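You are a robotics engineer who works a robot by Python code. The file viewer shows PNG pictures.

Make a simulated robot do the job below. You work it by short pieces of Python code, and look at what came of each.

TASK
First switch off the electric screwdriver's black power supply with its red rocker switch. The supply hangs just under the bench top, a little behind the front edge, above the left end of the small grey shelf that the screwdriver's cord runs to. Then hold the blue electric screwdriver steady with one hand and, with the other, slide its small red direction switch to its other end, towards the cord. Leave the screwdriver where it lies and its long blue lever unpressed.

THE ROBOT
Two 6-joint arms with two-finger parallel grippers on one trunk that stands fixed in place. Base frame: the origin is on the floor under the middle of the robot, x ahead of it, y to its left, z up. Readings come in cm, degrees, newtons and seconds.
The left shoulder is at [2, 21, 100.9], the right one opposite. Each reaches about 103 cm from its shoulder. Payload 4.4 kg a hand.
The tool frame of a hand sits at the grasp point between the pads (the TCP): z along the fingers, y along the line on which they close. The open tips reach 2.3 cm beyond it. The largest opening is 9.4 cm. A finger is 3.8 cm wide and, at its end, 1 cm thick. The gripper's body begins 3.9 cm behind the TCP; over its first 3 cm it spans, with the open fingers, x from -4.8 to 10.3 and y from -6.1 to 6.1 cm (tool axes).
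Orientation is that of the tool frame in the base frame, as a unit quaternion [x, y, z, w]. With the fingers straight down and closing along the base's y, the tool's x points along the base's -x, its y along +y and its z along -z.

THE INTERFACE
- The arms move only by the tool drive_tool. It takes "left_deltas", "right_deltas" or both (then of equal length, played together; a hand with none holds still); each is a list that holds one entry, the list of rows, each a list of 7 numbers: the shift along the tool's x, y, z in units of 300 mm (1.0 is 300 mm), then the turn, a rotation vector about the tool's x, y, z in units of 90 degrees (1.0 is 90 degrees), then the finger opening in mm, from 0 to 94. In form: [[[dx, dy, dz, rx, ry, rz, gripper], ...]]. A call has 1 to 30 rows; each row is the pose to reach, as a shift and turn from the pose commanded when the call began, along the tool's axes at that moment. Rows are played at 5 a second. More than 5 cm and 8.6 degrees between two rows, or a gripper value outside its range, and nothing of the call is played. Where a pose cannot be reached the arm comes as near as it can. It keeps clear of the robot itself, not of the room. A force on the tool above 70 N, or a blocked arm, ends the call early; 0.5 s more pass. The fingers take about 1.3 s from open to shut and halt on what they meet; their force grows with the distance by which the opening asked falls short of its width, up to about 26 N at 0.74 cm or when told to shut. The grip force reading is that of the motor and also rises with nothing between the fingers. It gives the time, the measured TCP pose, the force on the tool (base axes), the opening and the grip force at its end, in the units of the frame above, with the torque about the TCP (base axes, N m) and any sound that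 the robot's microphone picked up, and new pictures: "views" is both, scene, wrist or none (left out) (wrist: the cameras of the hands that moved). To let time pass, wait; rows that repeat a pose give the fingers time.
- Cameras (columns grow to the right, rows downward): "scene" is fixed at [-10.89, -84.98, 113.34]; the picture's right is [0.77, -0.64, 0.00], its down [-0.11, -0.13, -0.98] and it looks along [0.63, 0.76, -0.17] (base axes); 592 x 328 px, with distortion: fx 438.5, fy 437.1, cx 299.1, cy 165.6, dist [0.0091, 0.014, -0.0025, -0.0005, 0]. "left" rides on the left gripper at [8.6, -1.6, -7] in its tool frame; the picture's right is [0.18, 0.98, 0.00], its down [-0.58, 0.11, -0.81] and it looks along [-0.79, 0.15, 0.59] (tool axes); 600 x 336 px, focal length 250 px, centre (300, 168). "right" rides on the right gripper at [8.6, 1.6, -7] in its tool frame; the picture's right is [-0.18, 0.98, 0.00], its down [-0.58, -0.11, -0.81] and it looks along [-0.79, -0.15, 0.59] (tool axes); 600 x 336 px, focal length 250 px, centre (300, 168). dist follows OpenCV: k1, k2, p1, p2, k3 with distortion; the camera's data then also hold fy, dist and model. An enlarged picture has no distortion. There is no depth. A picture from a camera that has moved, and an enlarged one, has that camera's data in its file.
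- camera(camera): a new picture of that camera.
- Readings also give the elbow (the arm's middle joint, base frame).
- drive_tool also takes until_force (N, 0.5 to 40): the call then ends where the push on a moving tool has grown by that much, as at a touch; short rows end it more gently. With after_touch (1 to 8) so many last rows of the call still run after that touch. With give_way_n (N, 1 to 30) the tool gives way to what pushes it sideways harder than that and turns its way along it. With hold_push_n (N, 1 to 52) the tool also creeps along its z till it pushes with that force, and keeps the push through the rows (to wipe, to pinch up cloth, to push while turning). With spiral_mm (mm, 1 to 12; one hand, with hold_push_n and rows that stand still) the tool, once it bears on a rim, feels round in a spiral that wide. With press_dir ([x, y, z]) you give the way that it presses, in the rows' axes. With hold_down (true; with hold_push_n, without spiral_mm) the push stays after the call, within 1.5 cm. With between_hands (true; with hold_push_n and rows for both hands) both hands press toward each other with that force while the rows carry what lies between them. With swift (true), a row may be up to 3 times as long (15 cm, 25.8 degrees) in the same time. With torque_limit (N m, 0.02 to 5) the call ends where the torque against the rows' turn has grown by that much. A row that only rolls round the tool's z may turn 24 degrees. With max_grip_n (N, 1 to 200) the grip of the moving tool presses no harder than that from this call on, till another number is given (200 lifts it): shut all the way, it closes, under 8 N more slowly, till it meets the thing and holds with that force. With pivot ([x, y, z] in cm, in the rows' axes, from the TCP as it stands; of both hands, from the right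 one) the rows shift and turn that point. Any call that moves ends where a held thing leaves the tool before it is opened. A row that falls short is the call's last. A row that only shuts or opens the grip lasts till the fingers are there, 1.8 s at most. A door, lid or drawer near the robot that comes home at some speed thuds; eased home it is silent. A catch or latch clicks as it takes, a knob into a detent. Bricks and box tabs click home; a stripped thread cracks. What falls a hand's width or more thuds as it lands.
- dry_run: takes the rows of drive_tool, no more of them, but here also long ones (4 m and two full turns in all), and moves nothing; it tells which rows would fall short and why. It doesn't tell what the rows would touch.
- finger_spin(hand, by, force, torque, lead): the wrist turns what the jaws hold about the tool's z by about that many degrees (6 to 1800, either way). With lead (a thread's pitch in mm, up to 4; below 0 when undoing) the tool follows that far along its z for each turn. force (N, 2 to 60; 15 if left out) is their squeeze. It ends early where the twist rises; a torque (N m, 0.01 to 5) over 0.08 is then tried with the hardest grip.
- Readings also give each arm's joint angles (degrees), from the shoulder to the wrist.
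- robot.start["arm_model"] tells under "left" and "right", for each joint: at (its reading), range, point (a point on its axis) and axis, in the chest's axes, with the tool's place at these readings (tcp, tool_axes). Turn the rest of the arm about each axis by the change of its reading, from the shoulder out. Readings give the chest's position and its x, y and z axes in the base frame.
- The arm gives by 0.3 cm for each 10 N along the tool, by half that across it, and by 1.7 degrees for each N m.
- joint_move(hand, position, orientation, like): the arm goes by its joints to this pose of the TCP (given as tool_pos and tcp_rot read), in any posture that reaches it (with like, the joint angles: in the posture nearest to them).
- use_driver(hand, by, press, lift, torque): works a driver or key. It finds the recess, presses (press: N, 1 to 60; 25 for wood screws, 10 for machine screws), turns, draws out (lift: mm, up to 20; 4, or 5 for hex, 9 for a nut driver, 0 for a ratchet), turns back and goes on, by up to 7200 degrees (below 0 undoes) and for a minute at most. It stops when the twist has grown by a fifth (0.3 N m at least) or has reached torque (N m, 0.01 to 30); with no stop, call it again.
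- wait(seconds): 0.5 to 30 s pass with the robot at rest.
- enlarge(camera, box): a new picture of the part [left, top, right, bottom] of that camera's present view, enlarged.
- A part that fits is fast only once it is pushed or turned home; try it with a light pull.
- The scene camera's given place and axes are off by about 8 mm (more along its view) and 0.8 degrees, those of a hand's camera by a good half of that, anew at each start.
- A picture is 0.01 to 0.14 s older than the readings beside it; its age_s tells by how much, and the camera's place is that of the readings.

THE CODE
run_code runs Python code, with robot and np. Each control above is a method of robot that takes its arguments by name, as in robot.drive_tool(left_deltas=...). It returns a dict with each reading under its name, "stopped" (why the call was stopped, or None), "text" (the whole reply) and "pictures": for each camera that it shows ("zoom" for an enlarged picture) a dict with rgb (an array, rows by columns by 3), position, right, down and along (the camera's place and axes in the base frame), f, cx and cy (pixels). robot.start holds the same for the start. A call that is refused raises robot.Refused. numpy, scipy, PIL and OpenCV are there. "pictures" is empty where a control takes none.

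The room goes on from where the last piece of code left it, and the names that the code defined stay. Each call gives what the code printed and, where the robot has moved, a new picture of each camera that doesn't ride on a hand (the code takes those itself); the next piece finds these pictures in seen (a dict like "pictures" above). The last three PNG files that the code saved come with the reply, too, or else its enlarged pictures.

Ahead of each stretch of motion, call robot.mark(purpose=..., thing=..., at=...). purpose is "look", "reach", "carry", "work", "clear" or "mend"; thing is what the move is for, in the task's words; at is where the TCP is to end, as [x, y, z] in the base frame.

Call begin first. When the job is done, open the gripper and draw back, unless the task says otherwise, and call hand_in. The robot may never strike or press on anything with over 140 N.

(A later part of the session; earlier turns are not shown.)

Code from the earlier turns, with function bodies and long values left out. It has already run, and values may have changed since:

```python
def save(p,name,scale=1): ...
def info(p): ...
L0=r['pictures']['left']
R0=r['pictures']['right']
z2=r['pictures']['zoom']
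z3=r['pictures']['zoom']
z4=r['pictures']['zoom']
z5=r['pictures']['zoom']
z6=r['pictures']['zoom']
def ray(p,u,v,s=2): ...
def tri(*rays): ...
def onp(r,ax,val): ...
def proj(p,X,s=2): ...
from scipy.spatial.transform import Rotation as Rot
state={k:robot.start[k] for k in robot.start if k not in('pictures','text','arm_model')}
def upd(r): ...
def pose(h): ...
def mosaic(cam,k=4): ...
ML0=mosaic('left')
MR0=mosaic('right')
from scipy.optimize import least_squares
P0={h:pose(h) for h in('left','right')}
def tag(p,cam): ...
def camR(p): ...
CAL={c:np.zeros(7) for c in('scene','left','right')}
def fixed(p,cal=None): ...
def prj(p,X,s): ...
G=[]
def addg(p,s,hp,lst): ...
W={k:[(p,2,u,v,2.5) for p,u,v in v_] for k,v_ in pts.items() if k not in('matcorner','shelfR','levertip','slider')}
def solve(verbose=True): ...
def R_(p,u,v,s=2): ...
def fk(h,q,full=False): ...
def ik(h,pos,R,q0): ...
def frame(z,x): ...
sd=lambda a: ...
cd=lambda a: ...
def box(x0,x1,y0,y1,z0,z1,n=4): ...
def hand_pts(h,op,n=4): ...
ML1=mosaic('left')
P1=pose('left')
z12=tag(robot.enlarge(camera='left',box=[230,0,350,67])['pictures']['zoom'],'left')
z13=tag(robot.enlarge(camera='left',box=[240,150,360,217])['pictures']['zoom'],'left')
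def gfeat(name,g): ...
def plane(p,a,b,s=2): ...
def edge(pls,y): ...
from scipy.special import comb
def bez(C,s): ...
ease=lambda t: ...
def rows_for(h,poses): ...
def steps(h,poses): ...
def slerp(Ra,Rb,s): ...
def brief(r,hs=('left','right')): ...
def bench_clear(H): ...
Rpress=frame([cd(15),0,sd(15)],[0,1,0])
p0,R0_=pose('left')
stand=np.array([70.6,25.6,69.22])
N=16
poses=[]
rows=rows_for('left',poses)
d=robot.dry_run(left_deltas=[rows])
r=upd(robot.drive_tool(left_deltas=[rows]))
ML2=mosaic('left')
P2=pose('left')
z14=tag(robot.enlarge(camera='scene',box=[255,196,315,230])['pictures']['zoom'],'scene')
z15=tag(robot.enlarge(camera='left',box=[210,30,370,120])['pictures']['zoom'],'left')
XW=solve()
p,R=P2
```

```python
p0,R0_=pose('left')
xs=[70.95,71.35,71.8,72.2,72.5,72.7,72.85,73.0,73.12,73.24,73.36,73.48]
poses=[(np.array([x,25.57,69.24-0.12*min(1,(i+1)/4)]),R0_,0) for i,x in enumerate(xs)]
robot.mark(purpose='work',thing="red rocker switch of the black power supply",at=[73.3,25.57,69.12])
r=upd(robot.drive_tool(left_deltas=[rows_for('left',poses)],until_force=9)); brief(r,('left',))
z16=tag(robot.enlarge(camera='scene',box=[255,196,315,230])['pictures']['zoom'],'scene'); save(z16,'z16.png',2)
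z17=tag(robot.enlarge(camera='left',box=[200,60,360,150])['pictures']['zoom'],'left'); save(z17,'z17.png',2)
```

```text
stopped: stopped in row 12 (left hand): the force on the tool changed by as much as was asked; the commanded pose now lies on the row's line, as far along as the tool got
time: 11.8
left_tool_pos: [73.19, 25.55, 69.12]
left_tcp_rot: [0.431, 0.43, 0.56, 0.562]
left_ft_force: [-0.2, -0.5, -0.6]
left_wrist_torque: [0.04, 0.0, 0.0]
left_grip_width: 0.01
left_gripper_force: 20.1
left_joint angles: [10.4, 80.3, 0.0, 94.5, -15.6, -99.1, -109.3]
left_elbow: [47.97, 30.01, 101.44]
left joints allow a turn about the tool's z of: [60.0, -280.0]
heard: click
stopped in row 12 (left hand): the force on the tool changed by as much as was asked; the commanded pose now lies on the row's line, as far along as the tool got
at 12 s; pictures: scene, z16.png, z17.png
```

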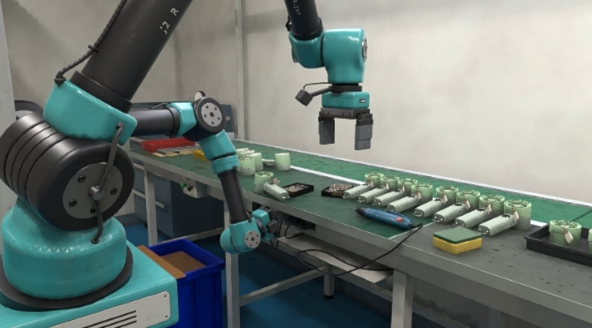

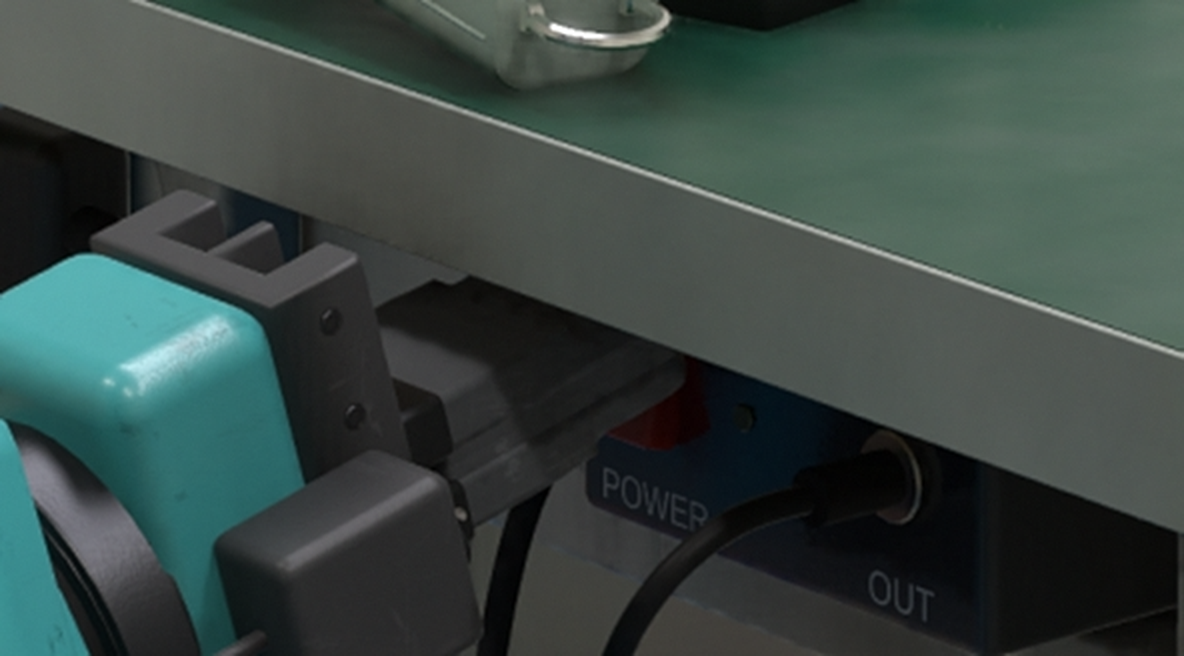

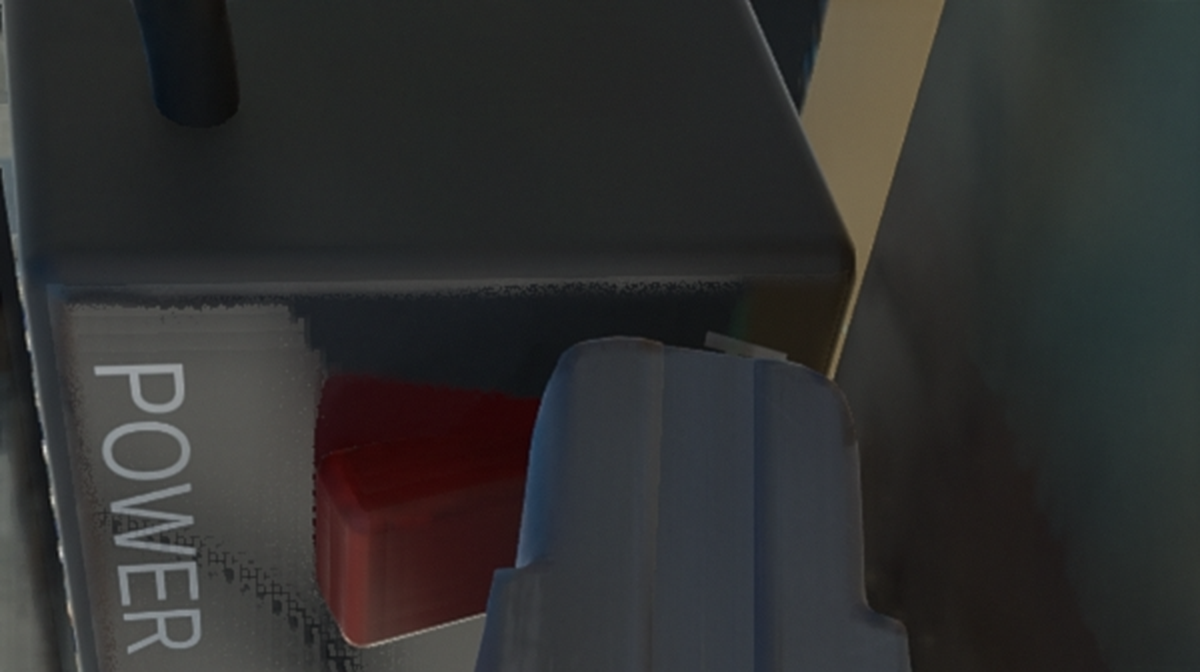

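```python
# silhouette points of the main barrel
sil=[(z4,300,284),(z4,600,243),(z4,870,205),(z4,420,463),(z4,650,434),(z4,880,405),(z5,300,229),(z5,620,274),(z5,400,376),(z5,640,406),(z3,430,260),(z3,520,281),(z3,420,421),(z3,700,505)]
def rs(x):
    a=np.array([x[0],-14,x[1]]); d=np.array([x[2],1,0]); out=[]
    for p,u,v in sil:
        o,e=R_(p,u,v); n=np.cross(d,e); n/=np.linalg.norm(n); out.append(abs(n@(a-o))-x[3])
    for k in('rivet1','rivet2','line_a','line_b'):
        out.append(np.linalg.norm(np.cross(XW[k]-a,d))/np.linalg.norm(d)-x[3]-(.03 if k[0]=='r' else 0))
    return out
s=least_squares(rs,[78.5,76.5,0,1.6]); print(s.x.round(3),s.fun.round(2)); AX=s.x
T=lambda *a:tri(*[R_(*b) for b in a])
print('slider top corners')
print(T((z4,384,344),(z5,252,267),(z3,679,389)),T((z4,389,399),(z5,252,306),(z3,696,358)),T((z4,309,354),(z5,194,260),(z3,723,403)),T((z4,314,408),(z5,194,298),(z3,742,370)))
print('plate corners')
print(T((z4,397,334),(z5,276,266),(z3,672,401)),T((z4,403,404),(z5,277,315)),T((z4,243,355),(z5,160,252),(z3,771,434)),T((z4,249,424),(z5,160,299),(z3,796,388)))
print('lever tip',T((z3,540,259),(z4,776,464),(z5,590,426)))
print('loop front',T((z3,812,427),(z4,210,397),(z5,139,272)))
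for nm,(u,v) in dict(ribstart=(650,345),ribend=(745,358),blueend=(793,365),ringend=(873,375),noseend=(950,385)).items():
    print(nm,onp(R_(z5,u,v),2,77.65))
print('bit tip',onp(R_(z3,44,224),2,AX[1]))
print('fan rings',T((z5,880,545),(z4,975,561),(z3,545,268)),T((z5,625,571),(MR0,1046,465,.75),(z3,905,330)))
print('fan front',T((z5,846,583),(z4,1020,628),(z3,570,236)),T((z5,921,596),(z4,907,636),(z3,638,256)))
print(onp(R_(z3,370,185),2,76.3),onp(R_(z3,172,145),2,76.3))
```

```text
[78.519 76.5   -0.004  1.577] [-0.04 -0.06 -0.06 -0.05 -0.04 -0.03 -0.01  0.    0.03 -0.01  0.01  0.11  0.11  0.03  0.03  0.03 -0.01 -0.03]
slider top corners
(array([ 76.92, -18.07,  77.58]), [0.03, 0.07, 0.09]) (array([ 77.51, -18.07,  78.15]), [0.01, 0.01, 0.01]) (array([ 76.89, -19.2 ,  77.61]), [0.01, 0.04, 0.05]) (array([ 77.48, -19.21,  78.19]), [0.01, 0.01, 0.01])
plate corners
(array([ 77.06, -17.84,  77.25]), [0.01, 0.05, 0.06]) (array([ 77.86, -17.85,  77.96]), [0.0, 0.0]) (array([ 77.11, -20.22,  77.22]), [0.01, 0.01, 0.02]) (array([ 77.84, -20.23,  77.99]), [0.01, 0.01, 0.02])
lever tip (array([ 79.98, -12.14,  78.23]), [0.09, 0.06, 0.08])
loop front (array([ 77.63, -20.82,  77.44]), [0.03, 0.04, 0.02])
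ribstart [77.46 -9.92 77.65]
ribend [77.45 -7.84 77.65]
blueend [77.46 -6.78 77.65]
ringend [77.43 -4.97 77.65]
noseend [77.4  -3.22 77.65]
bit tip [78.44  0.53 76.5 ]
fan rings (array([85.35, -8.13, 76.11]), [0.06, 0.14, 0.09]) (array([ 87.92, -15.8 ,  76.08]), [0.11, 0.24, 0.16])
fan front (array([85.66, -8.22, 77.26]), [0.34, 0.52, 0.43]) (array([88.21, -8.53, 75.54]), [0.38, 0.57, 0.43])
[86.94 -1.61 76.3 ] [85.96  3.63 76.3 ]
at 12 s; pictures: none, as the robot has not moved
```

```python
Rg=frame([0,-sd(15),-cd(15)],[0,1,0]); grasp=np.array([78.5,-8.1,78.0]); pre=grasp-Rg.apply([0,0,6.5])
qg,e=ik('left',pre,Rg,[-20,78,0,50,-6,53,-66]); print(pre,qg,e,ik('left',grasp,Rg,qg))
p0,R0_=pose('left'); qc=np.array(state['left_joint angles'])
for out,pit in (([61,22,84.],-20),([62,21,86.],-25),([61,23,81.],-15)):
    out=np.array(out); Ro=frame([cd(pit),-.1,sd(pit)],[0,1,0]); qo,e=ik('left',out,Ro,qc); print(out,pit,qo,e)
    for s in np.linspace(0,1,9):
        p,R=fk('left',qo+(qg-qo)*s); H=p+R.apply(hand_pts('left',5.6)); m=H[:,0]>68
        print('  ',p.round(1),R.apply([0,0,1]).round(2),'lowest over bench',H[m,2].min().round(1) if m.any() else None)
qr=np.array(state['right_joint angles'])
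for tilt in (20,25,30,35,40,44):
    n=np.array([-sd(tilt),0,cd(tilt)]); Rr=frame(-n,[-1,0,0])
    print(tilt,ik('right',np.array([78.54,-19.5,76.5])+n*3.95,Rr,qr))
```

```text
[78.5        -6.41767621 84.27851787] [-20.8  73.    0.   51.5  -5.6  57.4 -66.1] 0.0 (array([-20.4,  79. ,   0. ,  48.6,  -5.8,  54.4, -66.1]), 0.0)
[61. 22. 84.] -20 [  -0.9   48.8    0.   130.3    2.4  -68.3 -109.4] 0.0
   [61.  22.  83.9] [ 0.93 -0.1  -0.34] lowest over bench None
   [65.9 17.8 81.5] [ 0.87 -0.2  -0.45] lowest over bench 82.7
   [70.1 13.5 79.9] [ 0.78 -0.29 -0.56] lowest over bench 75.1
   [73.4  9.3 78.9] [ 0.67 -0.35 -0.66] lowest over bench 74.2
   [76.   5.4 78.7] [ 0.54 -0.39 -0.75] lowest over bench 74.2
   [77.7  1.8 79.1] [ 0.41 -0.39 -0.82] lowest over bench 74.9
   [78.7 -1.4 80.3] [ 0.27 -0.38 -0.89] lowest over bench 76.4
   [79.  -4.1 82. ] [ 0.13 -0.33 -0.93] lowest over bench 78.7
   [78.5 -6.4 84.3] [ 0.   -0.26 -0.97] lowest over bench 81.6
[62. 21. 86.] -25 [  -3.6   45.2    0.   128.     7.3  -57.8 -110.5] 0.0
   [62. 21. 86.] [ 0.9  -0.1  -0.42] lowest over bench None
   [66.6 16.6 83.9] [ 0.83 -0.21 -0.52] lowest over bench 84.8
   [70.5 12.3 82.5] [ 0.74 -0.29 -0.61] lowest over bench 77.7
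   [73.5  8.2 81.5] [ 0.63 -0.36 -0.69] lowest over bench 76.9
   [75.9  4.4 81.1] [ 0.51 -0.4  -0.76] lowest over bench 76.6
   [77.5  1.  81.2] [ 0.38 -0.4  -0.83] lowest over bench 77.0
   [78.5 -1.9 81.7] [ 0.25 -0.38 -0.89] lowest over bench 78.0
   [78.8 -4.4 82.8] [ 0.12 -0.33 -0.94] lowest over bench 79.5
   [78.5 -6.4 84.3] [ 0.   -0.26 -0.97] lowest over bench 81.6
[61. 23. 81.] -15 [   2.4   54.     0.   129.7   -2.7  -77.6 -109.4] 0.0
   [61. 23. 81.] [ 0.96 -0.1  -0.26] lowest over bench None
   [66.1 18.8 78.4] [ 0.9  -0.2  -0.39] lowest over bench 79.9
   [70.4 14.5 76.7] [ 0.81 -0.28 -0.51] lowest over bench 72.0
   [73.9 10.3 75.9] [ 0.7  -0.34 -0.62] lowest over bench 71.2
   [76.6  6.3 75.9] [ 0.58 -0.38 -0.72] lowest over bench 71.3
   [78.3  2.6 76.8] [ 0.44 -0.39 -0.81] lowest over bench 72.5
   [79.2 -0.8 78.6] [ 0.29 -0.37 -0.88] lowest over bench 74.7
   [79.3 -3.8 81.1] [ 0.15 -0.32 -0.93] lowest over bench 77.8
   [78.5 -6.4 84.3] [ 0.   -0.26 -0.97] lowest over bench 81.6
20 (array([ -2.6,  56.6,   0. ,  93. , -64. ,  22. ,  57.6]), 0.0)
25 (array([  0.2,  55.4,   0. ,  98. , -89.7,  18. ,  80.8]), 0.0)
30 (array([   3.1,   55. ,    0. ,  100.4, -115.6,   17.4,  103.5]), 0.0)
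35 (array([   5.4,   55. ,    0. ,  101.1, -136. ,   19. ,  121.4]), 0.0)
40 (array([   6.9,   55.3,    0. ,  101.5, -151. ,   22.3,  134.4]), 0.0)
44 (array([   7.7,   55.7,    0. ,  101.9, -159.7,   25.8,  141.9]), 0.0)
at 12 s; pictures: none, as the robot has not moved
```

```python
for out,pit,yaw,up in (([63,19,90.],-32,-.15,10),([64,18,91.],-36,-.18,10),([64,18,90.],-38,-.2,11),([65,16,90.],-40,-.2,10)):
    pre=grasp-Rg.apply([0,0,up]); qg,e=ik('left',pre,Rg,[-20,78,0,50,-6,53,-66])
    out=np.array(out); Ro=frame([cd(pit),yaw,sd(pit)],[0,1,0]); qo,e=ik('left',out,Ro,qc); print(out,pit,qo,e,qg)
    for s in np.linspace(0,1,9):
        p,R,P=fk('left',qo+(qg-qo)*s,True); H=p+R.apply(hand_pts('left',5.6)); m=H[:,0]>68
        print('  ',p.round(1),R.apply([0,0,1]).round(2),'lowest over bench',H[m][H[m,2].argmin()].round(1) if m.any() else None,'wrist',P[5].round(1),'elbow',P[3].round(1))
print(fk('right',qr,True)[2][5])
```

```text
[63. 19. 90.] -32 [  -7.1   39.3    0.   124.4   12.6  -41.2 -112.6] 0.0 [-21.   70.2   0.   52.2  -5.5  59.5 -66.1]
   [63. 19. 90.] [ 0.84 -0.15 -0.52] lowest over bench None wrist [48.2 21.6 99.3] elbow [ 34.6  28.7 133.8]
   [67.2 14.8 88.7] [ 0.76 -0.25 -0.59] lowest over bench [71.  16.2 89.2] wrist [53.7 19.3 99.2] elbow [ 36.6  26.6 132.1]
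   [70.6 10.8 87.7] [ 0.67 -0.33 -0.66] lowest over bench [69.8 11.6 83. ] wrist [58.7 16.7 99.4] elbow [ 38.4  24.5 130.3]
   [73.4  7.1 87. ] [ 0.56 -0.39 -0.73] lowest over bench [72.   7.7 82.4] wrist [63.4 14.  99.8] elbow [ 40.   22.2 128.4]
   [75.5  3.7 86.5] [ 0.45 -0.42 -0.79] lowest over bench [73.6  4.3 82.1] wrist [ 67.5  11.1 100.5] elbow [ 41.4  19.8 126.5]
   [77.   0.7 86.4] [ 0.33 -0.42 -0.85] lowest over bench [74.5  1.5 82.3] wrist [ 71.1   8.1 101.3] elbow [ 42.5  17.4 124.4]
   [78.  -1.8 86.5] [ 0.22 -0.39 -0.9 ] lowest over bench [75.  -0.9 82.8] wrist [ 74.2   5.1 102.3] elbow [ 43.4  14.8 122.2]
   [78.5 -3.8 86.9] [ 0.11 -0.33 -0.94] lowest over bench [75.1 -2.7 83.7] wrist [ 76.6   2.1 103.5] elbow [ 44.   12.3 120. ]
   [78.5 -5.5 87.7] [ 0.   -0.26 -0.97] lowest over bench [74.7 -4.2 85. ] wrist [ 78.5  -0.9 104.8] elbow [ 44.4   9.8 117.7]
[64. 18. 91.] -36 [  -8.1   38.2    0.   120.9   15.6  -32.4 -114.4] 0.0 [-21.   70.2   0.   52.2  -5.5  59.5 -66.1]
   [64. 18. 91.] [ 0.8  -0.18 -0.58] lowest over bench [68.2 19.5 92.3] wrist [ 49.9  21.1 101.2] elbow [ 33.8  28.4 134.6]
   [67.8 13.9 89.9] [ 0.72 -0.28 -0.64] lowest over bench [71.7 15.2 90.1] wrist [ 55.1  18.8 101.2] elbow [ 36.   26.4 132.8]
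   [71. 10. 89.] [ 0.63 -0.36 -0.69] lowest over bench [70.  10.8 84.3] wrist [ 59.9  16.3 101.3] elbow [ 37.9  24.3 131. ]
   [73.5  6.4 88.3] [ 0.52 -0.41 -0.75] lowest over bench [72.   7.1 83.8] wrist [ 64.2  13.6 101.5] elbow [ 39.6  22.  129. ]
   [75.5  3.2 87.8] [ 0.42 -0.43 -0.8 ] lowest over bench [73.4  3.9 83.5] wrist [ 68.1  10.8 102. ] elbow [ 41.1  19.7 126.9]
   [76.9  0.4 87.4] [ 0.3  -0.43 -0.85] lowest over bench [74.3  1.2 83.4] wrist [ 71.5   7.9 102.5] elbow [ 42.3  17.2 124.7]
   [77.9 -2.  87.3] [ 0.2  -0.39 -0.9 ] lowest over bench [74.8 -1.  83.6] wrist [ 74.4   5.  103.2] elbow [ 43.2  14.8 122.5]
   [78.4 -3.9 87.4] [ 0.1  -0.34 -0.94] lowest over bench [75.  -2.8 84.2] wrist [ 76.7   2.  103.9] elbow [ 43.9  12.3 120.1]
   [78.5 -5.5 87.7] [ 0.   -0.26 -0.97] lowest over bench [74.7 -4.2 85. ] wrist [ 78.5  -0.9 104.8] elbow [ 44.4   9.8 117.7]
[64. 18. 90.] -38 [  -7.5   38.9    0.   120.5   14.1  -30.4 -113.1] 0.0 [-21.1  69.5   0.   52.2  -5.4  60.2 -66.1]
   [64. 18. 90.] [ 0.77 -0.2  -0.6 ] lowest over bench [68.  19.4 90.8] wrist [ 50.3  21.5 100.7] elbow [ 34.3  28.6 134.1]
   [67.8 14.  89.1] [ 0.7  -0.29 -0.66] lowest over bench [71.7 15.2 89.2] wrist [ 55.4  19.1 100.7] elbow [ 36.3  26.6 132.4]
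   [70.9 10.2 88.4] [ 0.6  -0.36 -0.71] lowest over bench [69.7 11.1 83.8] wrist [ 60.2  16.6 101. ] elbow [ 38.1  24.4 130.7]
   [73.4  6.7 87.9] [ 0.5  -0.41 -0.76] lowest over bench [71.8  7.4 83.4] wrist [ 64.5  13.9 101.4] elbow [ 39.7  22.2 128.8]
   [75.4  3.6 87.6] [ 0.4  -0.43 -0.81] lowest over bench [73.2  4.3 83.4] wrist [ 68.3  11.1 102. ] elbow [ 41.1  19.8 126.9]
   [76.8  0.8 87.6] [ 0.29 -0.42 -0.86] lowest over bench [74.2  1.6 83.6] wrist [ 71.7   8.2 102.8] elbow [ 42.2  17.4 124.8]
   [77.8 -1.6 87.7] [ 0.19 -0.39 -0.9 ] lowest over bench [74.8 -0.7 84.1] wrist [ 74.5   5.2 103.7] elbow [ 43.1  14.9 122.7]
   [78.4 -3.6 88. ] [ 0.09 -0.33 -0.94] lowest over bench [74.9 -2.5 84.9] wrist [ 76.8   2.3 104.6] elbow [ 43.8  12.5 120.5]
   [78.5 -5.3 88.6] [ 0.   -0.26 -0.97] lowest over bench [74.7 -4.  85.9] wrist [ 78.5  -0.7 105.7] elbow [ 44.2  10.  118.2]
[65. 16. 90.] -40 [  -9.4   40.     0.   116.9   20.2  -26.5 -117.2] 0.0 [-21.   70.2   0.   52.2  -5.5  59.5 -66.1]
   [65. 16. 90.] [ 0.75 -0.2  -0.63] lowest over bench [68.8 17.4 90.5] wrist [ 51.7  19.4 101.2] elbow [ 34.8  27.2 133.9]
   [68.5 12.  89.2] [ 0.68 -0.3  -0.67] lowest over bench [68.2 13.  85. ] wrist [ 56.5  17.2 101.1] elbow [ 36.7  25.3 132.2]
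   [71.3  8.2 88.6] [ 0.59 -0.38 -0.72] lowest over bench [70.1  9.  84. ] wrist [ 60.9  14.9 101.3] elbow [ 38.4  23.3 130.4]
   [73.6  4.9 88.1] [ 0.49 -0.43 -0.76] lowest over bench [71.9  5.5 83.6] wrist [ 65.   12.4 101.6] elbow [ 40.   21.2 128.5]
   [75.4  1.9 87.7] [ 0.38 -0.45 -0.81] lowest over bench [73.2  2.6 83.4] wrist [ 68.6   9.8 102. ] elbow [ 41.3  18.9 126.5]
   [76.7 -0.6 87.4] [ 0.28 -0.44 -0.86] lowest over bench [74.1  0.2 83.5] wrist [ 71.8   7.2 102.5] elbow [ 42.4  16.7 124.4]
   [77.7 -2.6 87.3] [ 0.18 -0.4  -0.9 ] lowest over bench [74.6 -1.7 83.7] wrist [ 74.5   4.5 103.2] elbow [ 43.3  14.4 122.3]
   [78.3 -4.2 87.4] [ 0.08 -0.34 -0.94] lowest over bench [74.8 -3.1 84.2] wrist [ 76.8   1.8 104. ] elbow [ 44.   12.1 120. ]
   [78.5 -5.5 87.7] [ 0.   -0.26 -0.97] lowest over bench [74.7 -4.2 85. ] wrist [ 78.5  -0.9 104.8] elbow [ 44.4   9.8 117.7]
[ 55.51236163 -19.76361627 118.85982715]
at 12 s; pictures: none, as the robot has not moved
```

```python
out=np.array([64,18,91.]); Ro=frame([cd(-36),-.18,sd(-36)],[0,1,0])
pre=grasp-Rg.apply([0,0,9.5]); qg,e=ik('left',pre,Rg,[-20,78,0,50,-6,53,-66])
p0,R0_=pose('left'); N=18; poses=[]; q=qc
for i in range(1,N+1):
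    s=ease(i/N); p=bez([p0,[60,25.6,68.2],[58,23,80],out],s); R=slerp(R0_,Ro,s**1.15); g=56*np.clip((i-8)/7,0,1)
    poses.append((p,R,g)); H=p+R.apply(hand_pts('left',g/10,8)); q,e=ik('left',p,R,q)
    print(p.round(1),round(g),round(bench_clear(H),1),'max x',H[:,0].max().round(1),q,e)
print(steps('left',poses)); rows=rows_for('left',poses)
print(robot.dry_run(left_deltas=[rows])['text'])
```

```text
[72.8 25.6 69.1] 0 1.4 max x 75.3 [  10.5   80.2    0.    95.   -15.5  -99.2 -109.3] 0.0
[71.9 25.5 69.1] 0 1.4 max x 74.4 [  10.6   79.7    0.    97.1  -15.6  -99.8 -109.6] 0.0
[70.4 25.5 69.1] 0 1.4 max x 72.9 [  10.8   78.7    0.   100.2  -15.7 -100.4 -110. ] 0.0
[68.7 25.4 69.4] 0 1.3 max x 71.2 [  10.9   77.3    0.   104.2  -15.5 -100.8 -110.5] 0.0
[66.9 25.3 69.9] 0 1.0 max x 69.4 [  10.8   75.5    0.   108.7  -15.1 -100.6 -110.9] 0.0
[65.1 25.1 70.7] 0 2.2 max x 67.6 [  10.4   73.2    0.   113.4  -14.1  -99.6 -111. ] 0.0
[63.6 24.7 72. ] 0 3.6 max x 66.0 [   9.5   70.4    0.   117.9  -12.6  -97.6 -110.9] 0.0
[62.3 24.2 73.6] 0 4.8 max x 64.8 [   8.2   67.1    0.   122.1  -10.6  -94.4 -110.4] 0.0
[61.4 23.7 75.6] 8 5.8 max x 64.0 [   6.4   63.3    0.   125.5   -8.   -89.8 -109.7] 0.0
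[60.9 23.  77.8] 16 6.6 max x 63.7 [   4.3   59.1    0.   128.1   -5.2  -83.7 -108.8] 0.0
[60.8 22.2 80.2] 24 7.4 max x 63.8 [   1.9   54.7    0.   129.5   -2.3  -76.3 -108.1] 0.0
[61.  21.4 82.5] 32 8.3 max x 64.3 [  -0.5   50.4    0.   129.8    0.6  -68.  -107.8] 0.0
[61.5 20.6 84.8] 40 9.3 max x 65.0 [  -2.7   46.5    0.   129.     3.6  -59.3 -107.9] 0.0
[62.1 19.8 86.8] 48 10.2 max x 66.0 [  -4.6   43.3    0.   127.4    6.5  -50.9 -108.8] 0.0
[62.8 19.1 88.5] 56 11.1 max x 67.0 [  -6.2   40.9    0.   125.3    9.6  -43.5 -110.2] 0.0
[63.4 18.5 89.9] 56 12.0 max x 67.7 [  -7.2   39.3    0.   123.2   12.4  -37.7 -112. ] 0.0
[63.8 18.1 90.7] 56 12.5 max x 68.2 [  -7.9   38.5    0.   121.6   14.7  -33.8 -113.7] 0.0
[64. 18. 91.] 56 12.8 max x 68.3 [  -8.1   38.2    0.   120.9   15.6  -32.4 -114.4] 0.0
[2.51 4.52]
every row is in reach
at 12 s; pictures: scene
```

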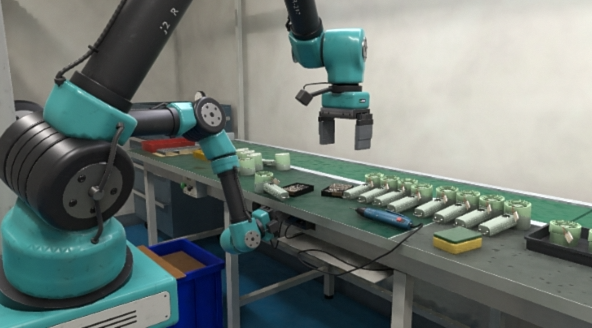

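```python
N=16; poses=[]
for i in range(1,N+1):
    s=ease(i/N); p=bez([p0,[60,25.6,67.2],[58,23,80],out],s); R=slerp(R0_,Ro,s**1.15); g=56*np.clip((i-7)/7,0,1)
    poses.append((p,R,g))
print(steps('left',poses),[float(round(bench_clear(p+R.apply(hand_pts('left',g/10,8))),1)) for p,R,g in poses])
robot.mark(purpose='clear',thing="red rocker switch of the black power supply",at=out.tolist())
r=upd(robot.drive_tool(left_deltas=[rows_for('left',poses)])); brief(r,('left',))
if r['stopped'] is None:
    robot.mark(purpose='reach',thing="blue electric screwdriver",at=pre.round(2).tolist())
    r=upd(robot.joint_move(hand='left',position=pre.tolist(),orientation=Rg.as_quat().tolist(),like=qg.tolist())); brief(r,('left',))
    ML3=mosaic('left'); P3=pose('left'); save(ML3,'ml3.png',.75)
    z18=tag(robot.enlarge(camera='scene',box=[270,200,330,234])['pictures']['zoom'],'scene'); save(z18,'z18.png',1.5)
```

```text
[2.9  5.08] [1.4, 1.5, 1.5, 1.5, 1.8, 3.3, 4.7, 5.7, 6.7, 7.6, 8.6, 9.8, 10.9, 11.8, 12.5, 12.8]
stopped: None
time: 15.3
left_tool_pos: [63.86, 17.97, 90.99]
left_tcp_rot: [0.655, 0.601, 0.264, 0.375]
left_ft_force: [0.1, -0.3, -0.3]
left_wrist_torque: [0.02, -0.03, 0.0]
left_grip_width: 5.62
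left_gripper_force: 0.0
left_joint angles: [-8.2, 38.2, 0.0, 121.1, 16.0, -32.8, -114.5]
left_elbow: [33.59, 28.46, 134.63]
left joints allow a turn about the tool's z of: [50.0, -280.0]
stopped: None
time: 18.4
left_tool_pos: [78.32, -5.45, 87.18]
left_tcp_rot: [0.699, 0.703, -0.091, 0.094]
left_ft_force: [0.6, 0.0, -0.4]
left_wrist_torque: [0.01, 0.02, 0.0]
left_grip_width: 5.62
left_gripper_force: 0.0
left_joint angles: [-21.0, 70.5, 0.0, 52.4, -5.7, 58.8, -65.8]
left_elbow: [44.58, 9.64, 117.77]
at 18 s; pictures: scene, ml3.png, z18.png
```

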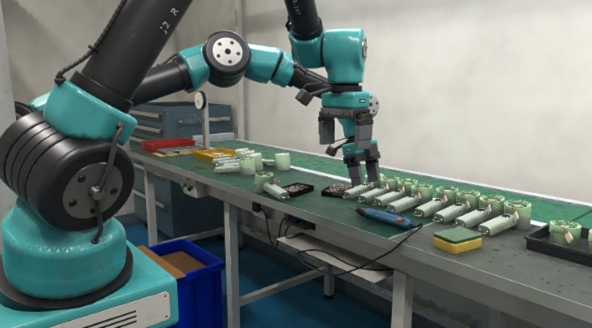

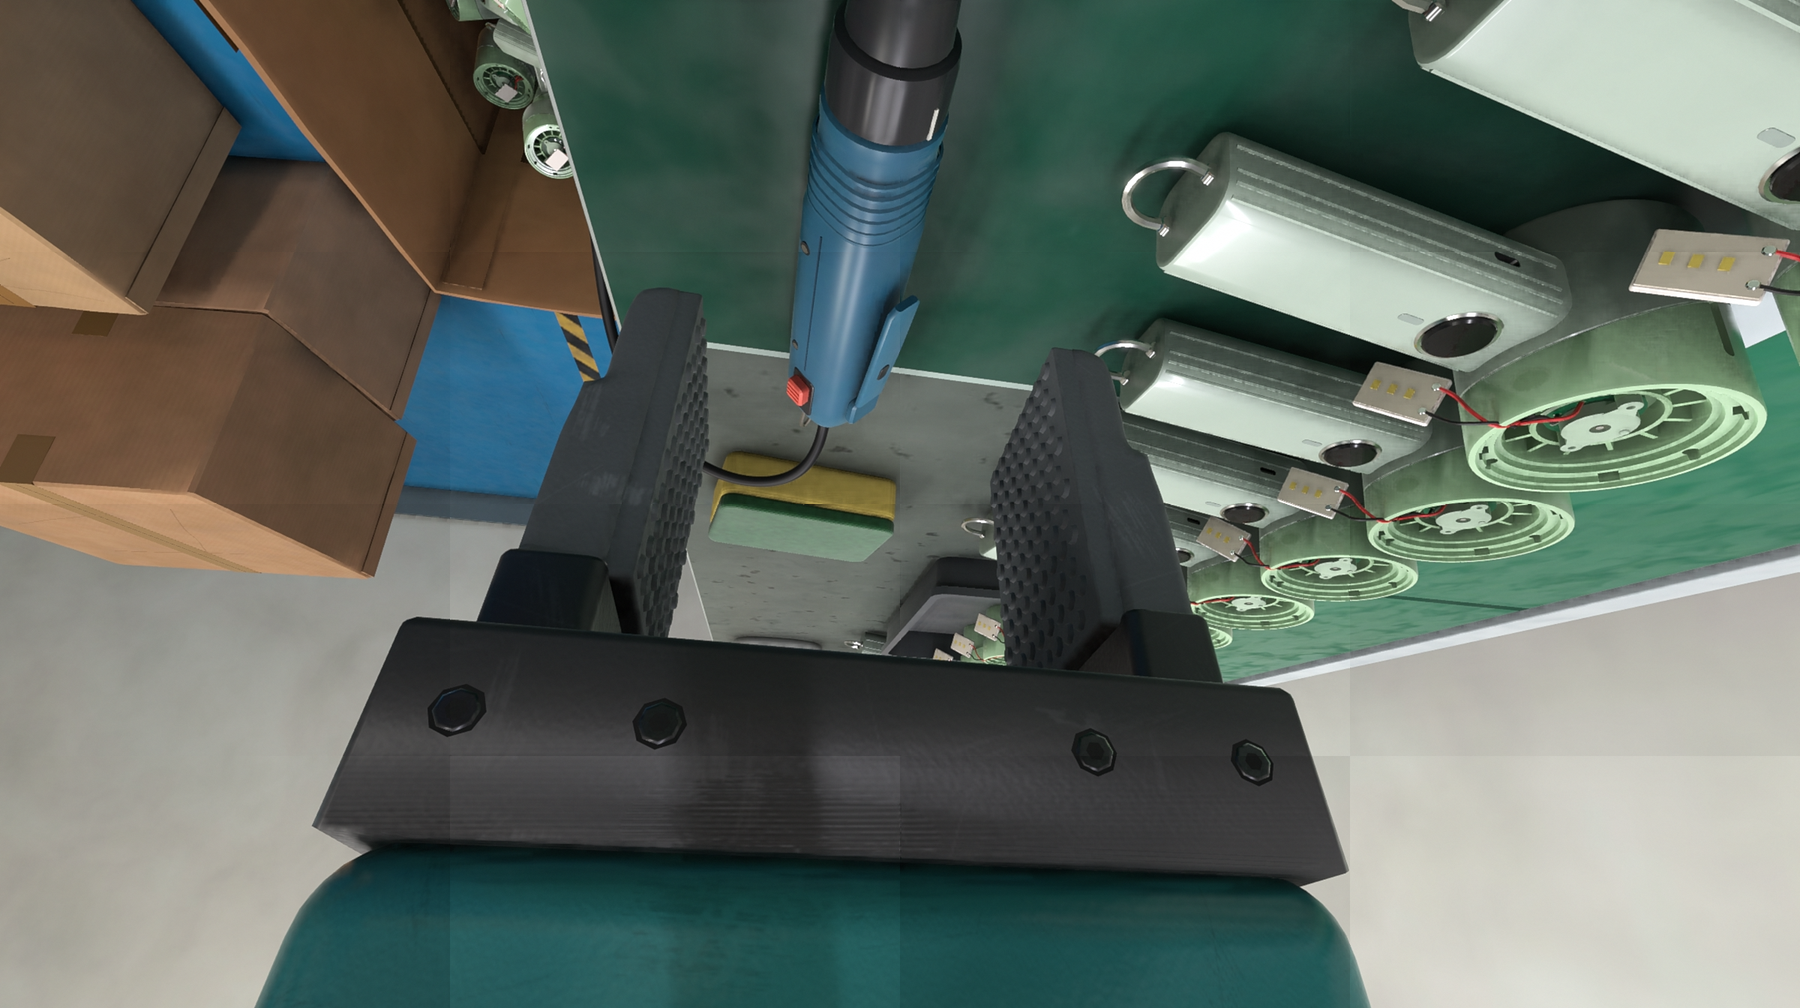

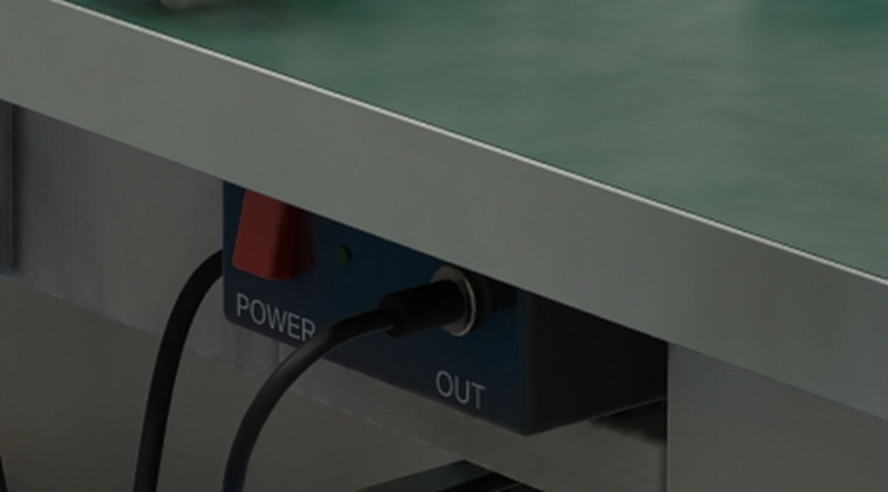

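```python
MOUNT={}
for h,M in (('left',ML0),('right',MR0)):
    Rt=Rot.from_quat(M['quat']); MOUNT[h]=(Rt.inv().apply(np.array(M['position'])-M['tcp']),Rt.inv()*Rot.from_matrix(camR(M)))
def pose_from_pic(h,p):
    Rt=Rot.from_matrix(camR(p))*MOUNT[h][1].inv(); return np.array(p['position'])-Rt.apply(MOUNT[h][0]),Rt
z19=tag(robot.enlarge(camera='left',box=[200,60,360,150])['pictures']['zoom'],'left'); save(z19,'z19.png',2)
for p in (ML1,z12,ML2,ML3,z19):
    a,b=pose_from_pic('left',p); print(a.round(2),b.as_quat().round(4))
for k in ('rivet1','rivet2','line_a','line_b'): print(k,proj(fixed(z19),XW[k]),proj(fixed(ML3),XW[k],.75))
for tilt in (32,36):
    n=np.array([-sd(tilt),0,cd(tilt)]); Rr=frame(-n,[-1,0,0]); hov=np.array([78.54,-19.3,76.5])+n*(3.95+2.5)
    p0,R0_=pose('right'); q=qr
    for s in np.linspace(0,1,13):
        p=bez([p0,[63,-19.8,95],hov+n*6,hov],s); R=slerp(R0_,Rr,s); q,e=ik('right',p,R,q); print(p.round(1),q,e)
```

```text
[54.81 23.95 73.84] [0.5423 0.5424 0.4538 0.4536]
[54.81 23.95 73.84] [0.5423 0.5424 0.4538 0.4536]
[70.52 25.48 69.19] [0.4319 0.4283 0.5602 0.5624]
[78.38 -5.63 87.28] [ 0.7007  0.7013 -0.0903  0.095 ]
[78.38 -5.63 87.28] [ 0.7007  0.7013 -0.0903  0.095 ]
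rivet1 [493.8 395.8] [797.3 339. ]
rivet2 [518.5 152.1] [807.2 241.1]
line_a [516.8 460. ] [806.5 364.8]
line_b [560.  122.7] [823.9 229.3]
[ 55.5 -19.8 101.2] [-14.5  26.1   0.  113.9 -26.5  48.5  33.7] 0.0
[ 57.4 -19.8  99.6] [-13.5  28.1   0.  113.4 -29.5  44.6  35.4] 0.0
[ 59.3 -19.8  98. ] [-12.4  30.3   0.  112.9 -33.   40.7  37.5] 0.0
[ 61.3 -19.7  96.3] [-11.3  32.6   0.  112.3 -37.1  36.9  40.3] 0.0
[ 63.2 -19.7  94.6] [-10.2  34.9   0.  111.6 -41.9  33.2  43.8] 0.0
[ 65.1 -19.6  92.9] [ -8.9  37.2   0.  111.  -47.9  29.6  48.3] 0.0
[ 66.9 -19.6  91.2] [ -7.5  39.5   0.  110.5 -55.2  26.3  54.2] 0.0
[ 68.7 -19.5  89.5] [ -5.9  41.7   0.  109.9 -64.3  23.3  61.6] 0.0
[ 70.3 -19.4  87.8] [ -4.1  43.9   0.  109.3 -75.2  20.9  70.7] 0.0
[ 71.8 -19.4  86.2] [ -2.1  46.1   0.  108.4 -87.5  19.2  81. ] 0.0
[ 73.1 -19.3  84.7] [  -0.1   48.2    0.   107.1 -100.2   18.2   91.6] 0.0
[ 74.2 -19.3  83.3] [   1.7   50.2    0.   105.5 -112.5   17.9  101.8] 0.0
[ 75.1 -19.3  82. ] [   3.3   52.1    0.   103.9 -123.8   18.2  111.4] 0.0
[ 55.5 -19.8 101.2] [-14.5  26.1   0.  113.9 -26.5  48.5  33.7] 0.0
[ 57.4 -19.8  99.6] [-13.5  28.    0.  113.7 -29.9  44.2  35.7] 0.0
[ 59.3 -19.8  98. ] [-12.4  30.1   0.  113.5 -33.9  39.8  38.3] 0.0
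[ 61.2 -19.7  96.2] [-11.2  32.3   0.  113.3 -38.8  35.5  41.9] 0.0
[ 63.  -19.7  94.5] [ -9.9  34.5   0.  113.2 -45.   31.3  46.6] 0.0
[ 64.9 -19.6  92.7] [ -8.4  36.7   0.  113.1 -53.   27.3  53. ] 0.0
[ 66.6 -19.6  91. ] [ -6.7  38.9   0.  113.1 -63.2  23.8  61.4] 0.0
[ 68.3 -19.5  89.2] [ -4.6  41.1   0.  112.8 -75.9  21.1  72. ] 0.0
[ 69.9 -19.4  87.5] [ -2.3  43.4   0.  112.  -90.2  19.3  83.9] 0.0
[ 71.3 -19.4  85.9] [  -0.    45.7    0.   110.6 -104.4   18.4   95.8] 0.0
[ 72.6 -19.3  84.4] [   2.    48.     0.   108.7 -117.5   18.4  106.7] 0.0
[ 73.8 -19.3  83. ] [   3.6   50.1    0.   106.6 -129.1   19.   116.3] 0.0
[ 74.7 -19.3  81.7] [   5.    52.2    0.   104.6 -139.1   20.1  124.7] 0.0
at 18 s; pictures: z19.png
```

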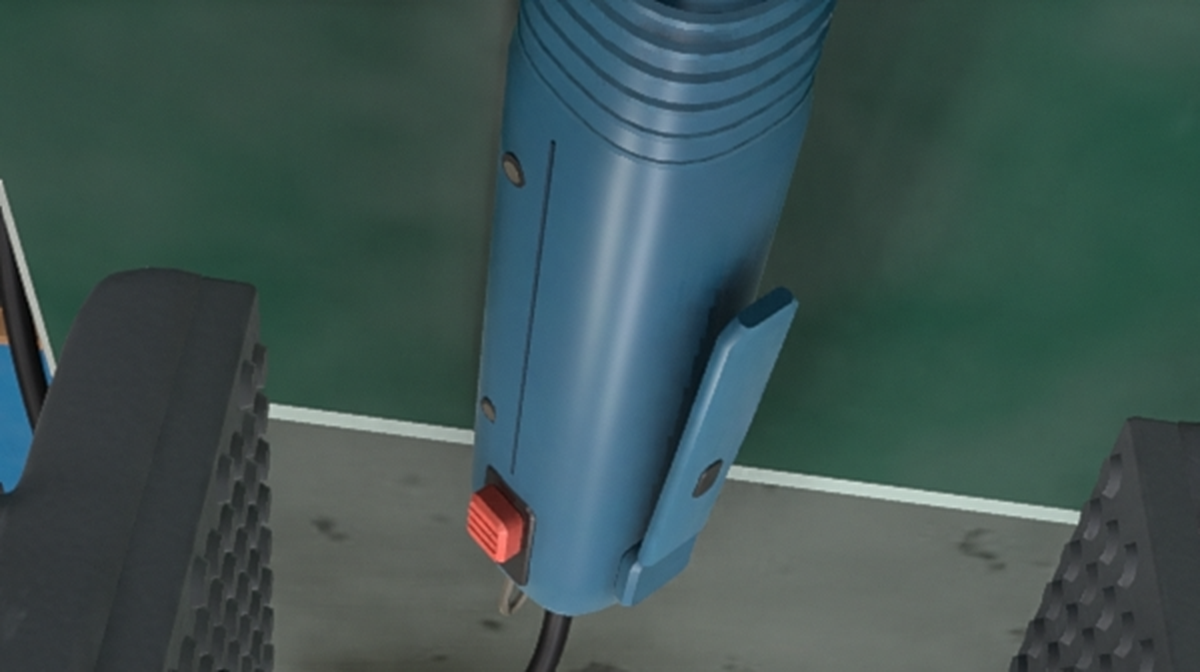

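```python
for k,uv in dict(rivet1=(488.5,409),rivet2=(513,169),line_a=(512.5,473),line_b=(553,141)).items(): W[k].append((z19,2,*uv,2.5))
W['shelfL'].append((ML2,.75,236,443,8))
VIEW={}
def setview(name,ps):
    VIEW.setdefault(name,np.zeros(6))
    for p in ps: p['view']=name
setview('L0',[L0,z5,z6,ML0]); setview('R0',[R0,z4,MR0]); setview('L1',[ML1,z12,z13]); setview('L2',[ML2,z15]); setview('L3',[ML3,z19])
W['shelfL'].pop()
HPV={id(P0['left']):'L0',id(P0['right']):'R0',id(P1):'L1',id(P2):'L2',id(P3):'L3'}
def hp_fix(pos,R,d): return pos+d[:3],Rot.from_rotvec(np.radians(d[3:]))*R
def fixed(p,cal=None,view=None):
    c=(cal or CAL)[p['cam']]
    if p['cam']=='scene':
        if '_M' not in p: p['_M']=camR(p)
        M=p['_M']; o=np.array(p['position'],float)
    else:
        d=(view or VIEW).get(p.get('view'),np.zeros(6))
        t,Rt=hp_fix(p['tcp'],Rot.from_quat(p['quat']),d); m=MOUNT[p['cam']]
        o=t+Rt.apply(m[0]); M=(Rt*m[1]).as_matrix()
    M2=M@Rot.from_rotvec(np.radians(c[3:6])).as_matrix()
    return dict(position=o+M@c[:3],right=M2[:,0],down=M2[:,1],along=M2[:,2],f=p['f']*(1+c[6]),cx=p['cx'],cy=p['cy'])
GG=np.array([2.6,2.16,3.94,-4.9,2.54,4.73,-5.9,1.85,4.78,2.27])
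def solve(verbose=True):
    global GG
    names=list(W); vn=list(VIEW)
    X0=[tri(*[ray(fixed(p),u,v,s) for p,s,u,v,_ in W[k]])[0] for k in names]
    x0=np.concatenate([CAL['scene'],CAL['left'],CAL['right'],GG,np.ravel([VIEW[v] for v in vn]),np.ravel(X0)]); nv=31+6*len(vn)
    def res(x,show=False):
        cal={'scene':x[0:7],'left':x[7:14],'right':x[14:21]}; g=x[21:31]; view=dict(zip(vn,x[31:nv].reshape(-1,6))); X=x[nv:].reshape(-1,3)
        r=[cal['scene']/np.array([.6,.6,1,.6,.6,.6,.004]),cal['left']/np.array([.35,.35,.6,.4,.4,.4,.003]),cal['right']/np.array([.35,.35,.6,.4,.4,.4,.003]),(g[7:]-[1.88,4.75,2.3])/np.array([.08,.04,.04]),(x[31:nv].reshape(-1,6)/np.array([.06,.06,.06,.1,.1,.1])).ravel()]
        cache={}
        def F(p):
            if id(p) not in cache: cache[id(p)]=fixed(p,cal,view)
            return cache[id(p)]
        for p,s,hp,n,u,v,sg in G:
            if id(hp) not in cache:
                t,Rt=hp_fix(hp[0],hp[1],view[HPV[id(hp)]]); cache[id(hp)]=(t,Rt.as_matrix())
            t,Mt=cache[id(hp)]
            e=prj(F(p),t+Mt@gfeat(n,g),s)-[u,v]; r.append(e/sg)
            if show and np.abs(e/sg).max()>1.5: print(p['cam'],n,e.round(1))
        for k,Xk in zip(names,X):
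            es=[]
            for p,s,u,v,sg in W[k]:
                e=prj(F(p),Xk,s)-[u,v]; r.append(e/sg); es.append(e.round(1).tolist())
            if show: print(k,Xk.round(2),es)
        return np.concatenate(r)
    sol=least_squares(res,x0,loss='soft_l1',f_scale=2,x_scale='jac')
    x=sol.x; CAL.update({'scene':x[0:7],'left':x[7:14],'right':x[14:21]}); GG=x[21:31]; VIEW.update(dict(zip(vn,x[31:nv].reshape(-1,6))))
    if verbose:
        res(x,True)
        for c in CAL: print(c,CAL[c].round(3))
        for v in VIEW: print(v,VIEW[v].round(2))
        print('g',GG.round(2),'cost',sol.cost)
    return dict(zip(names,x[nv:].reshape(-1,3)))
XW=solve()
sil+= [(z19,502,120),(z19,478,400),(z19,800,150),(z19,768,262)]
s=least_squares(rs,[78.5,76.5,0,1.6]); print(s.x.round(3),s.fun.round(2)); AX=s.x
print('mat corner',tri(R_(z3,565,635),R_(MR0,936,241,.75)))
print('lever tip',T((z3,540,259),(z4,776,464),(z5,590,426),(z19,765,306)))
print(T((z4,384,344),(z5,252,267),(z3,679,389)),T((z4,389,399),(z5,252,306),(z3,696,358)),T((z4,309,354),(z5,194,260),(z3,723,403)),T((z4,314,408),(z5,194,298),(z3,742,370)))
print('cord',T((ML3,765,481,.75),(MR0,856,388,.75)), onp(R_(ML3,705,463,.75),2,77))
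```

```text
rivet1 [ 76.98 -16.62  77.26] [[0.7, 0.0], [0.1, -1.0], [-0.1, -0.3], [1.3, -0.6], [0.1, 0.0]]
rivet2 [ 76.97 -11.62  77.26] [[-0.7, 0.3], [0.2, -0.2], [0.2, -0.0], [-0.3, 0.7], [0.6, 0.5]]
line_a [ 77.4  -17.42  77.74] [[-0.3, -0.0], [-1.0, 0.3], [0.9, 1.1], [-0.3, 0.4], [-0.7, -0.2]]
line_b [ 77.37 -10.52  77.72] [[-0.4, 0.8], [1.1, -0.2], [-1.0, -1.1], [0.1, -0.0], [0.9, 0.6]]
shelfL [71.78 26.46 60.85] [[-0.9, 0.4], [-0.2, 0.3]]
shelfR [ 72.15 -15.67  60.82] [[-1.2, -0.1], [-0.5, 1.3], [0.2, -0.6], [-1.1, 0.3]]
led [75.91 22.87 68.42] [[0.5, -0.1], [0.0, -0.8], [0.3, 1.2]]
O [76.   19.34 66.27] [[0.1, -1.3], [-1.1, 0.3], [-0.5, -0.2]]
scene [-0.172  0.854  0.078 -0.789 -0.094 -0.116  0.001]
left [ 0.516 -0.332 -1.125  0.11   0.049  0.041 -0.001]
right [-0.014  0.168  0.483 -0.529 -0.317 -0.047  0.001]
L0 [ 0.01 -0.01 -0.01  0.01  0.02 -0.01]
R0 [-0.02  0.02 -0.03 -0.01 -0.02  0.  ]
L1 [ 0.02  0.02 -0.01 -0.02  0.06  0.02]
L2 [-0.07  0.    0.02 -0.    0.01 -0.02]
L3 [ 0.07 -0.03  0.04 -0.02 -0.03  0.01]
g [ 2.61  2.16  3.93 -4.84  2.55  4.71 -5.85  1.85  4.78  2.29] cost 15.296938774176539
[78.5   76.61  -0.     1.602] [-0.08 -0.08 -0.07 -0.08 -0.08 -0.08 -0.05 -0.03  0.01 -0.04 -0.03  0.07  0.09  0.    0.12  0.09  0.09  0.13  0.03  0.03 -0.02 -0.02]
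mat corner (array([ 70.26, -20.81,  75.02]), [0.0, 0.0])
lever tip (array([ 80.  , -12.12,  78.31]), [0.11, 0.07, 0.05, 0.08])
(array([ 76.88, -18.05,  77.69]), [0.04, 0.06, 0.08]) (array([ 77.46, -18.05,  78.27]), [0.02, 0.01, 0.01]) (array([ 76.84, -19.18,  77.72]), [0.02, 0.03, 0.04]) (array([ 77.42, -19.19,  78.3 ]), [0.01, 0.01, 0.01])
cord (array([ 76.28, -26.27,  78.5 ]), [0.01, 0.01]) [ 73.27 -28.48  77.  ]
at 18 s; pictures: none, as the robot has not moved
```

```python
A0=np.array([78.5,0,76.61]); ns=np.array([-sd(44),0,cd(44)]); ts=np.array([cd(44),0,sd(44)])
def onmid(r,off=0):
    o,d=r; X=o+d*(off+(A0-o)@ts)/(d@ts); return 'y %.2f rad %.2f'%(X[1],(X-A0)@ns)
for nm,uv in dict(loop1=(812,424),loop2=(840,427),loop3=(865,435),loop4=(876,447),cord1=(930,467),cord2=(970,447),cord3=(1000,433)).items(): print(nm,onmid(R_(z3,*uv)))
tilt=37; n=np.array([-sd(tilt),0,cd(tilt)]); Rr=frame(-n,[-1,0,0]); OPEN=4.0
work=np.array([78.5,-17.65-OPEN/2,76.61])+n*(1.68+2.29); hov=work+n*1.5
pr0,Rr0=pose('right'); pl0,Rl0=pose('left'); grasp=np.array([78.5,-8.1,78.1])
N=15; PL=[];PR=[]
for i in range(1,N+1):
    s=ease(i/N); sl=ease(min(1,i/11))
    PR.append((bez([pr0,[63,-20,95],hov+n*6,hov],s),slerp(Rr0,Rr,s),94+(OPEN*10-94)*min(1,i/10)))
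    PL.append((pl0+(grasp+np.array([-.09,.09,0])-pl0)*sl,slerp(Rl0,slerp(Rl0,Rg,.5),sl),56-10*min(1,i/11)))
from scipy.spatial import cKDTree
print([float(round(cKDTree(a[0]+a[1].apply(np.vstack([hand_pts('left',a[2]/10,6),box(-4.9,-2,-2,2,-8,-3.9)]))).query(b[0]+b[1].apply(hand_pts('right',b[2]/10,6)))[0].min(),1)) for a,b in zip(PL,PR)])
print(steps('left',PL),steps('right',PR),hov,work)
rl,rr=rows_for('left',PL),rows_for('right',PR)
print(robot.dry_run(left_deltas=[rl],right_deltas=[rr])['text'])
for h,q in (('left',ik('left',grasp,Rg,qg)[0]),('right',ik('right',work,Rr,[5,55,0,101,-140,20,125])[0])):
    p,R,P=fk(h,q,True); print(h,q,'elbow',P[3].round(1),'wrist',P[5].round(1))
H=work+Rr.apply(hand_pts('right',OPEN,6)); print('lowest',H[H[:,2].argmin()].round(1), H[H[:,0]>69][:,2].min().round(1))
```

```text
loop1 y -20.78 rad 1.34
loop2 y -21.55 rad 1.58
loop3 y -22.11 rad 1.55
loop4 y -22.18 rad 1.16
cord1 y -23.34 rad 0.99
cord2 y -24.85 rad 2.37
cord3 y -25.93 rad 3.33
[18.1, 17.4, 16.3, 14.8, 13.1, 11.4, 9.7, 8.2, 6.6, 5.6, 5.0, 4.4, 4.3, 4.0, 3.9]
[1.28 0.03] [3.08 3.69] [ 75.20807182 -19.65        80.97853624] [ 76.11079436 -19.65        79.78058297]
every row is in reach
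left [-20.5  78.9   0.   48.6  -5.8  54.4 -66.1] elbow [ 45.7   7.3 111.2] wrist [78.5 -3.6 95.2]
right [   6.1   54.9    0.   101.4 -142.6   20.1  127.1] elbow [ 42.4 -33.1 121.5] wrist [ 65.5 -19.6  93.9]
lowest [ 76.  -17.6  76.8] 76.8
at 18 s; pictures: scene
```

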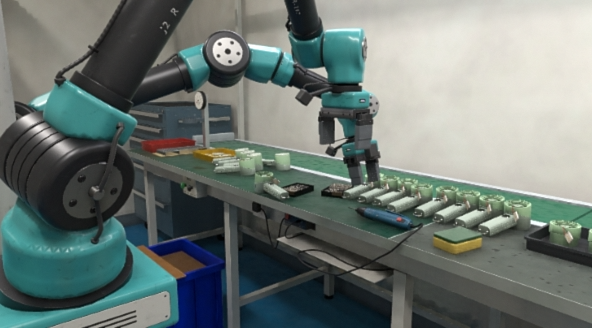

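```python
OPEN=3.4; lean=6
Rr=frame(-n*cd(lean)+np.array([0,-sd(lean),0]),[-cd(tilt),0,-sd(tilt)])
def tcp_for(edge_y,rad): return A0+np.array([0,edge_y,0])+n*rad-Rr.apply([0,OPEN/2,2.29])
hov=tcp_for(-17.6,3.1); print(hov,tcp_for(-17.6,1.72))
PR=[]
for i in range(1,N+1):
    s=ease(i/N)
    PR.append((bez([pr0,[63,-20,95],hov+n*6,hov],s),slerp(Rr0,Rr,s),94+(OPEN*10-94)*min(1,i/10)))
print([float(round(cKDTree(a[0]+a[1].apply(np.vstack([hand_pts('left',a[2]/10,6),box(-4.9,-2,-2,2,-8,-3.9)]))).query(b[0]+b[1].apply(hand_pts('right',b[2]/10,6)))[0].min(),1)) for a,b in zip(PL,PR)])
rl,rr=rows_for('left',PL),rows_for('right',PR)
d=robot.dry_run(left_deltas=[rl+[rl[-1]]],right_deltas=[rr+rows_for('right',[(tcp_for(-17.6,1.72),Rr,34)])])['text']; print(d)
if 'every row is in reach' in d:
    robot.mark(purpose='reach',thing="blue electric screwdriver",at=grasp.tolist())
    r=upd(robot.drive_tool(left_deltas=[rl],right_deltas=[rr])); brief(r)
    z20=tag(robot.enlarge(camera='left',box=[160,70,420,216])['pictures']['zoom'],'left'); save(z20,'z20.png',2)
    MR1=mosaic('right'); PR1=pose('right'); save(MR1,'mr1.png',.75)
    z21=tag(robot.enlarge(camera='scene',box=[330,175,450,242])['pictures']['zoom'],'scene'); save(z21,'z21.png',2)
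```

```text
[ 75.15682515 -19.05131704  81.04654287] [ 75.98732988 -19.05131704  79.94442587]
[18.1, 17.4, 16.3, 14.9, 13.2, 11.4, 9.7, 8.2, 6.6, 5.5, 4.6, 3.8, 3.3, 3.0, 2.9]
every row is in reach
stopped: None
time: 21.6
left_tool_pos: [78.64, -8.24, 78.17]
left_tcp_rot: [0.703, 0.699, -0.091, 0.092]
left_ft_force: [-0.4, -1.0, -0.1]
left_wrist_torque: [-0.02, 0.0, -0.04]
left_grip_width: 4.7
left_gripper_force: 0.0
left_joint angles: [-20.6, 79.2, 0.0, 47.9, -5.9, 54.8, -66.3]
left_elbow: [45.46, 7.22, 110.69]
right_tool_pos: [75.21, -19.02, 80.92]
right_tcp_rot: [0.017, 0.947, -0.048, 0.318]
right_ft_force: [-0.1, 0.1, -0.4]
right_wrist_torque: [0.01, 0.04, 0.01]
right_grip_width: 3.39
right_gripper_force: 0.1
right_joint angles: [3.1, 53.8, 0.0, 104.7, -133.2, 27.4, 121.4]
right_elbow: [42.1, -31.34, 123.2]
left joints allow a turn about the tool's z of: [100.0, -230.0]
right joints allow a turn about the tool's z of: [50.0, -220.0]
at 22 s; pictures: scene, z20.png, mr1.png, z21.png
```

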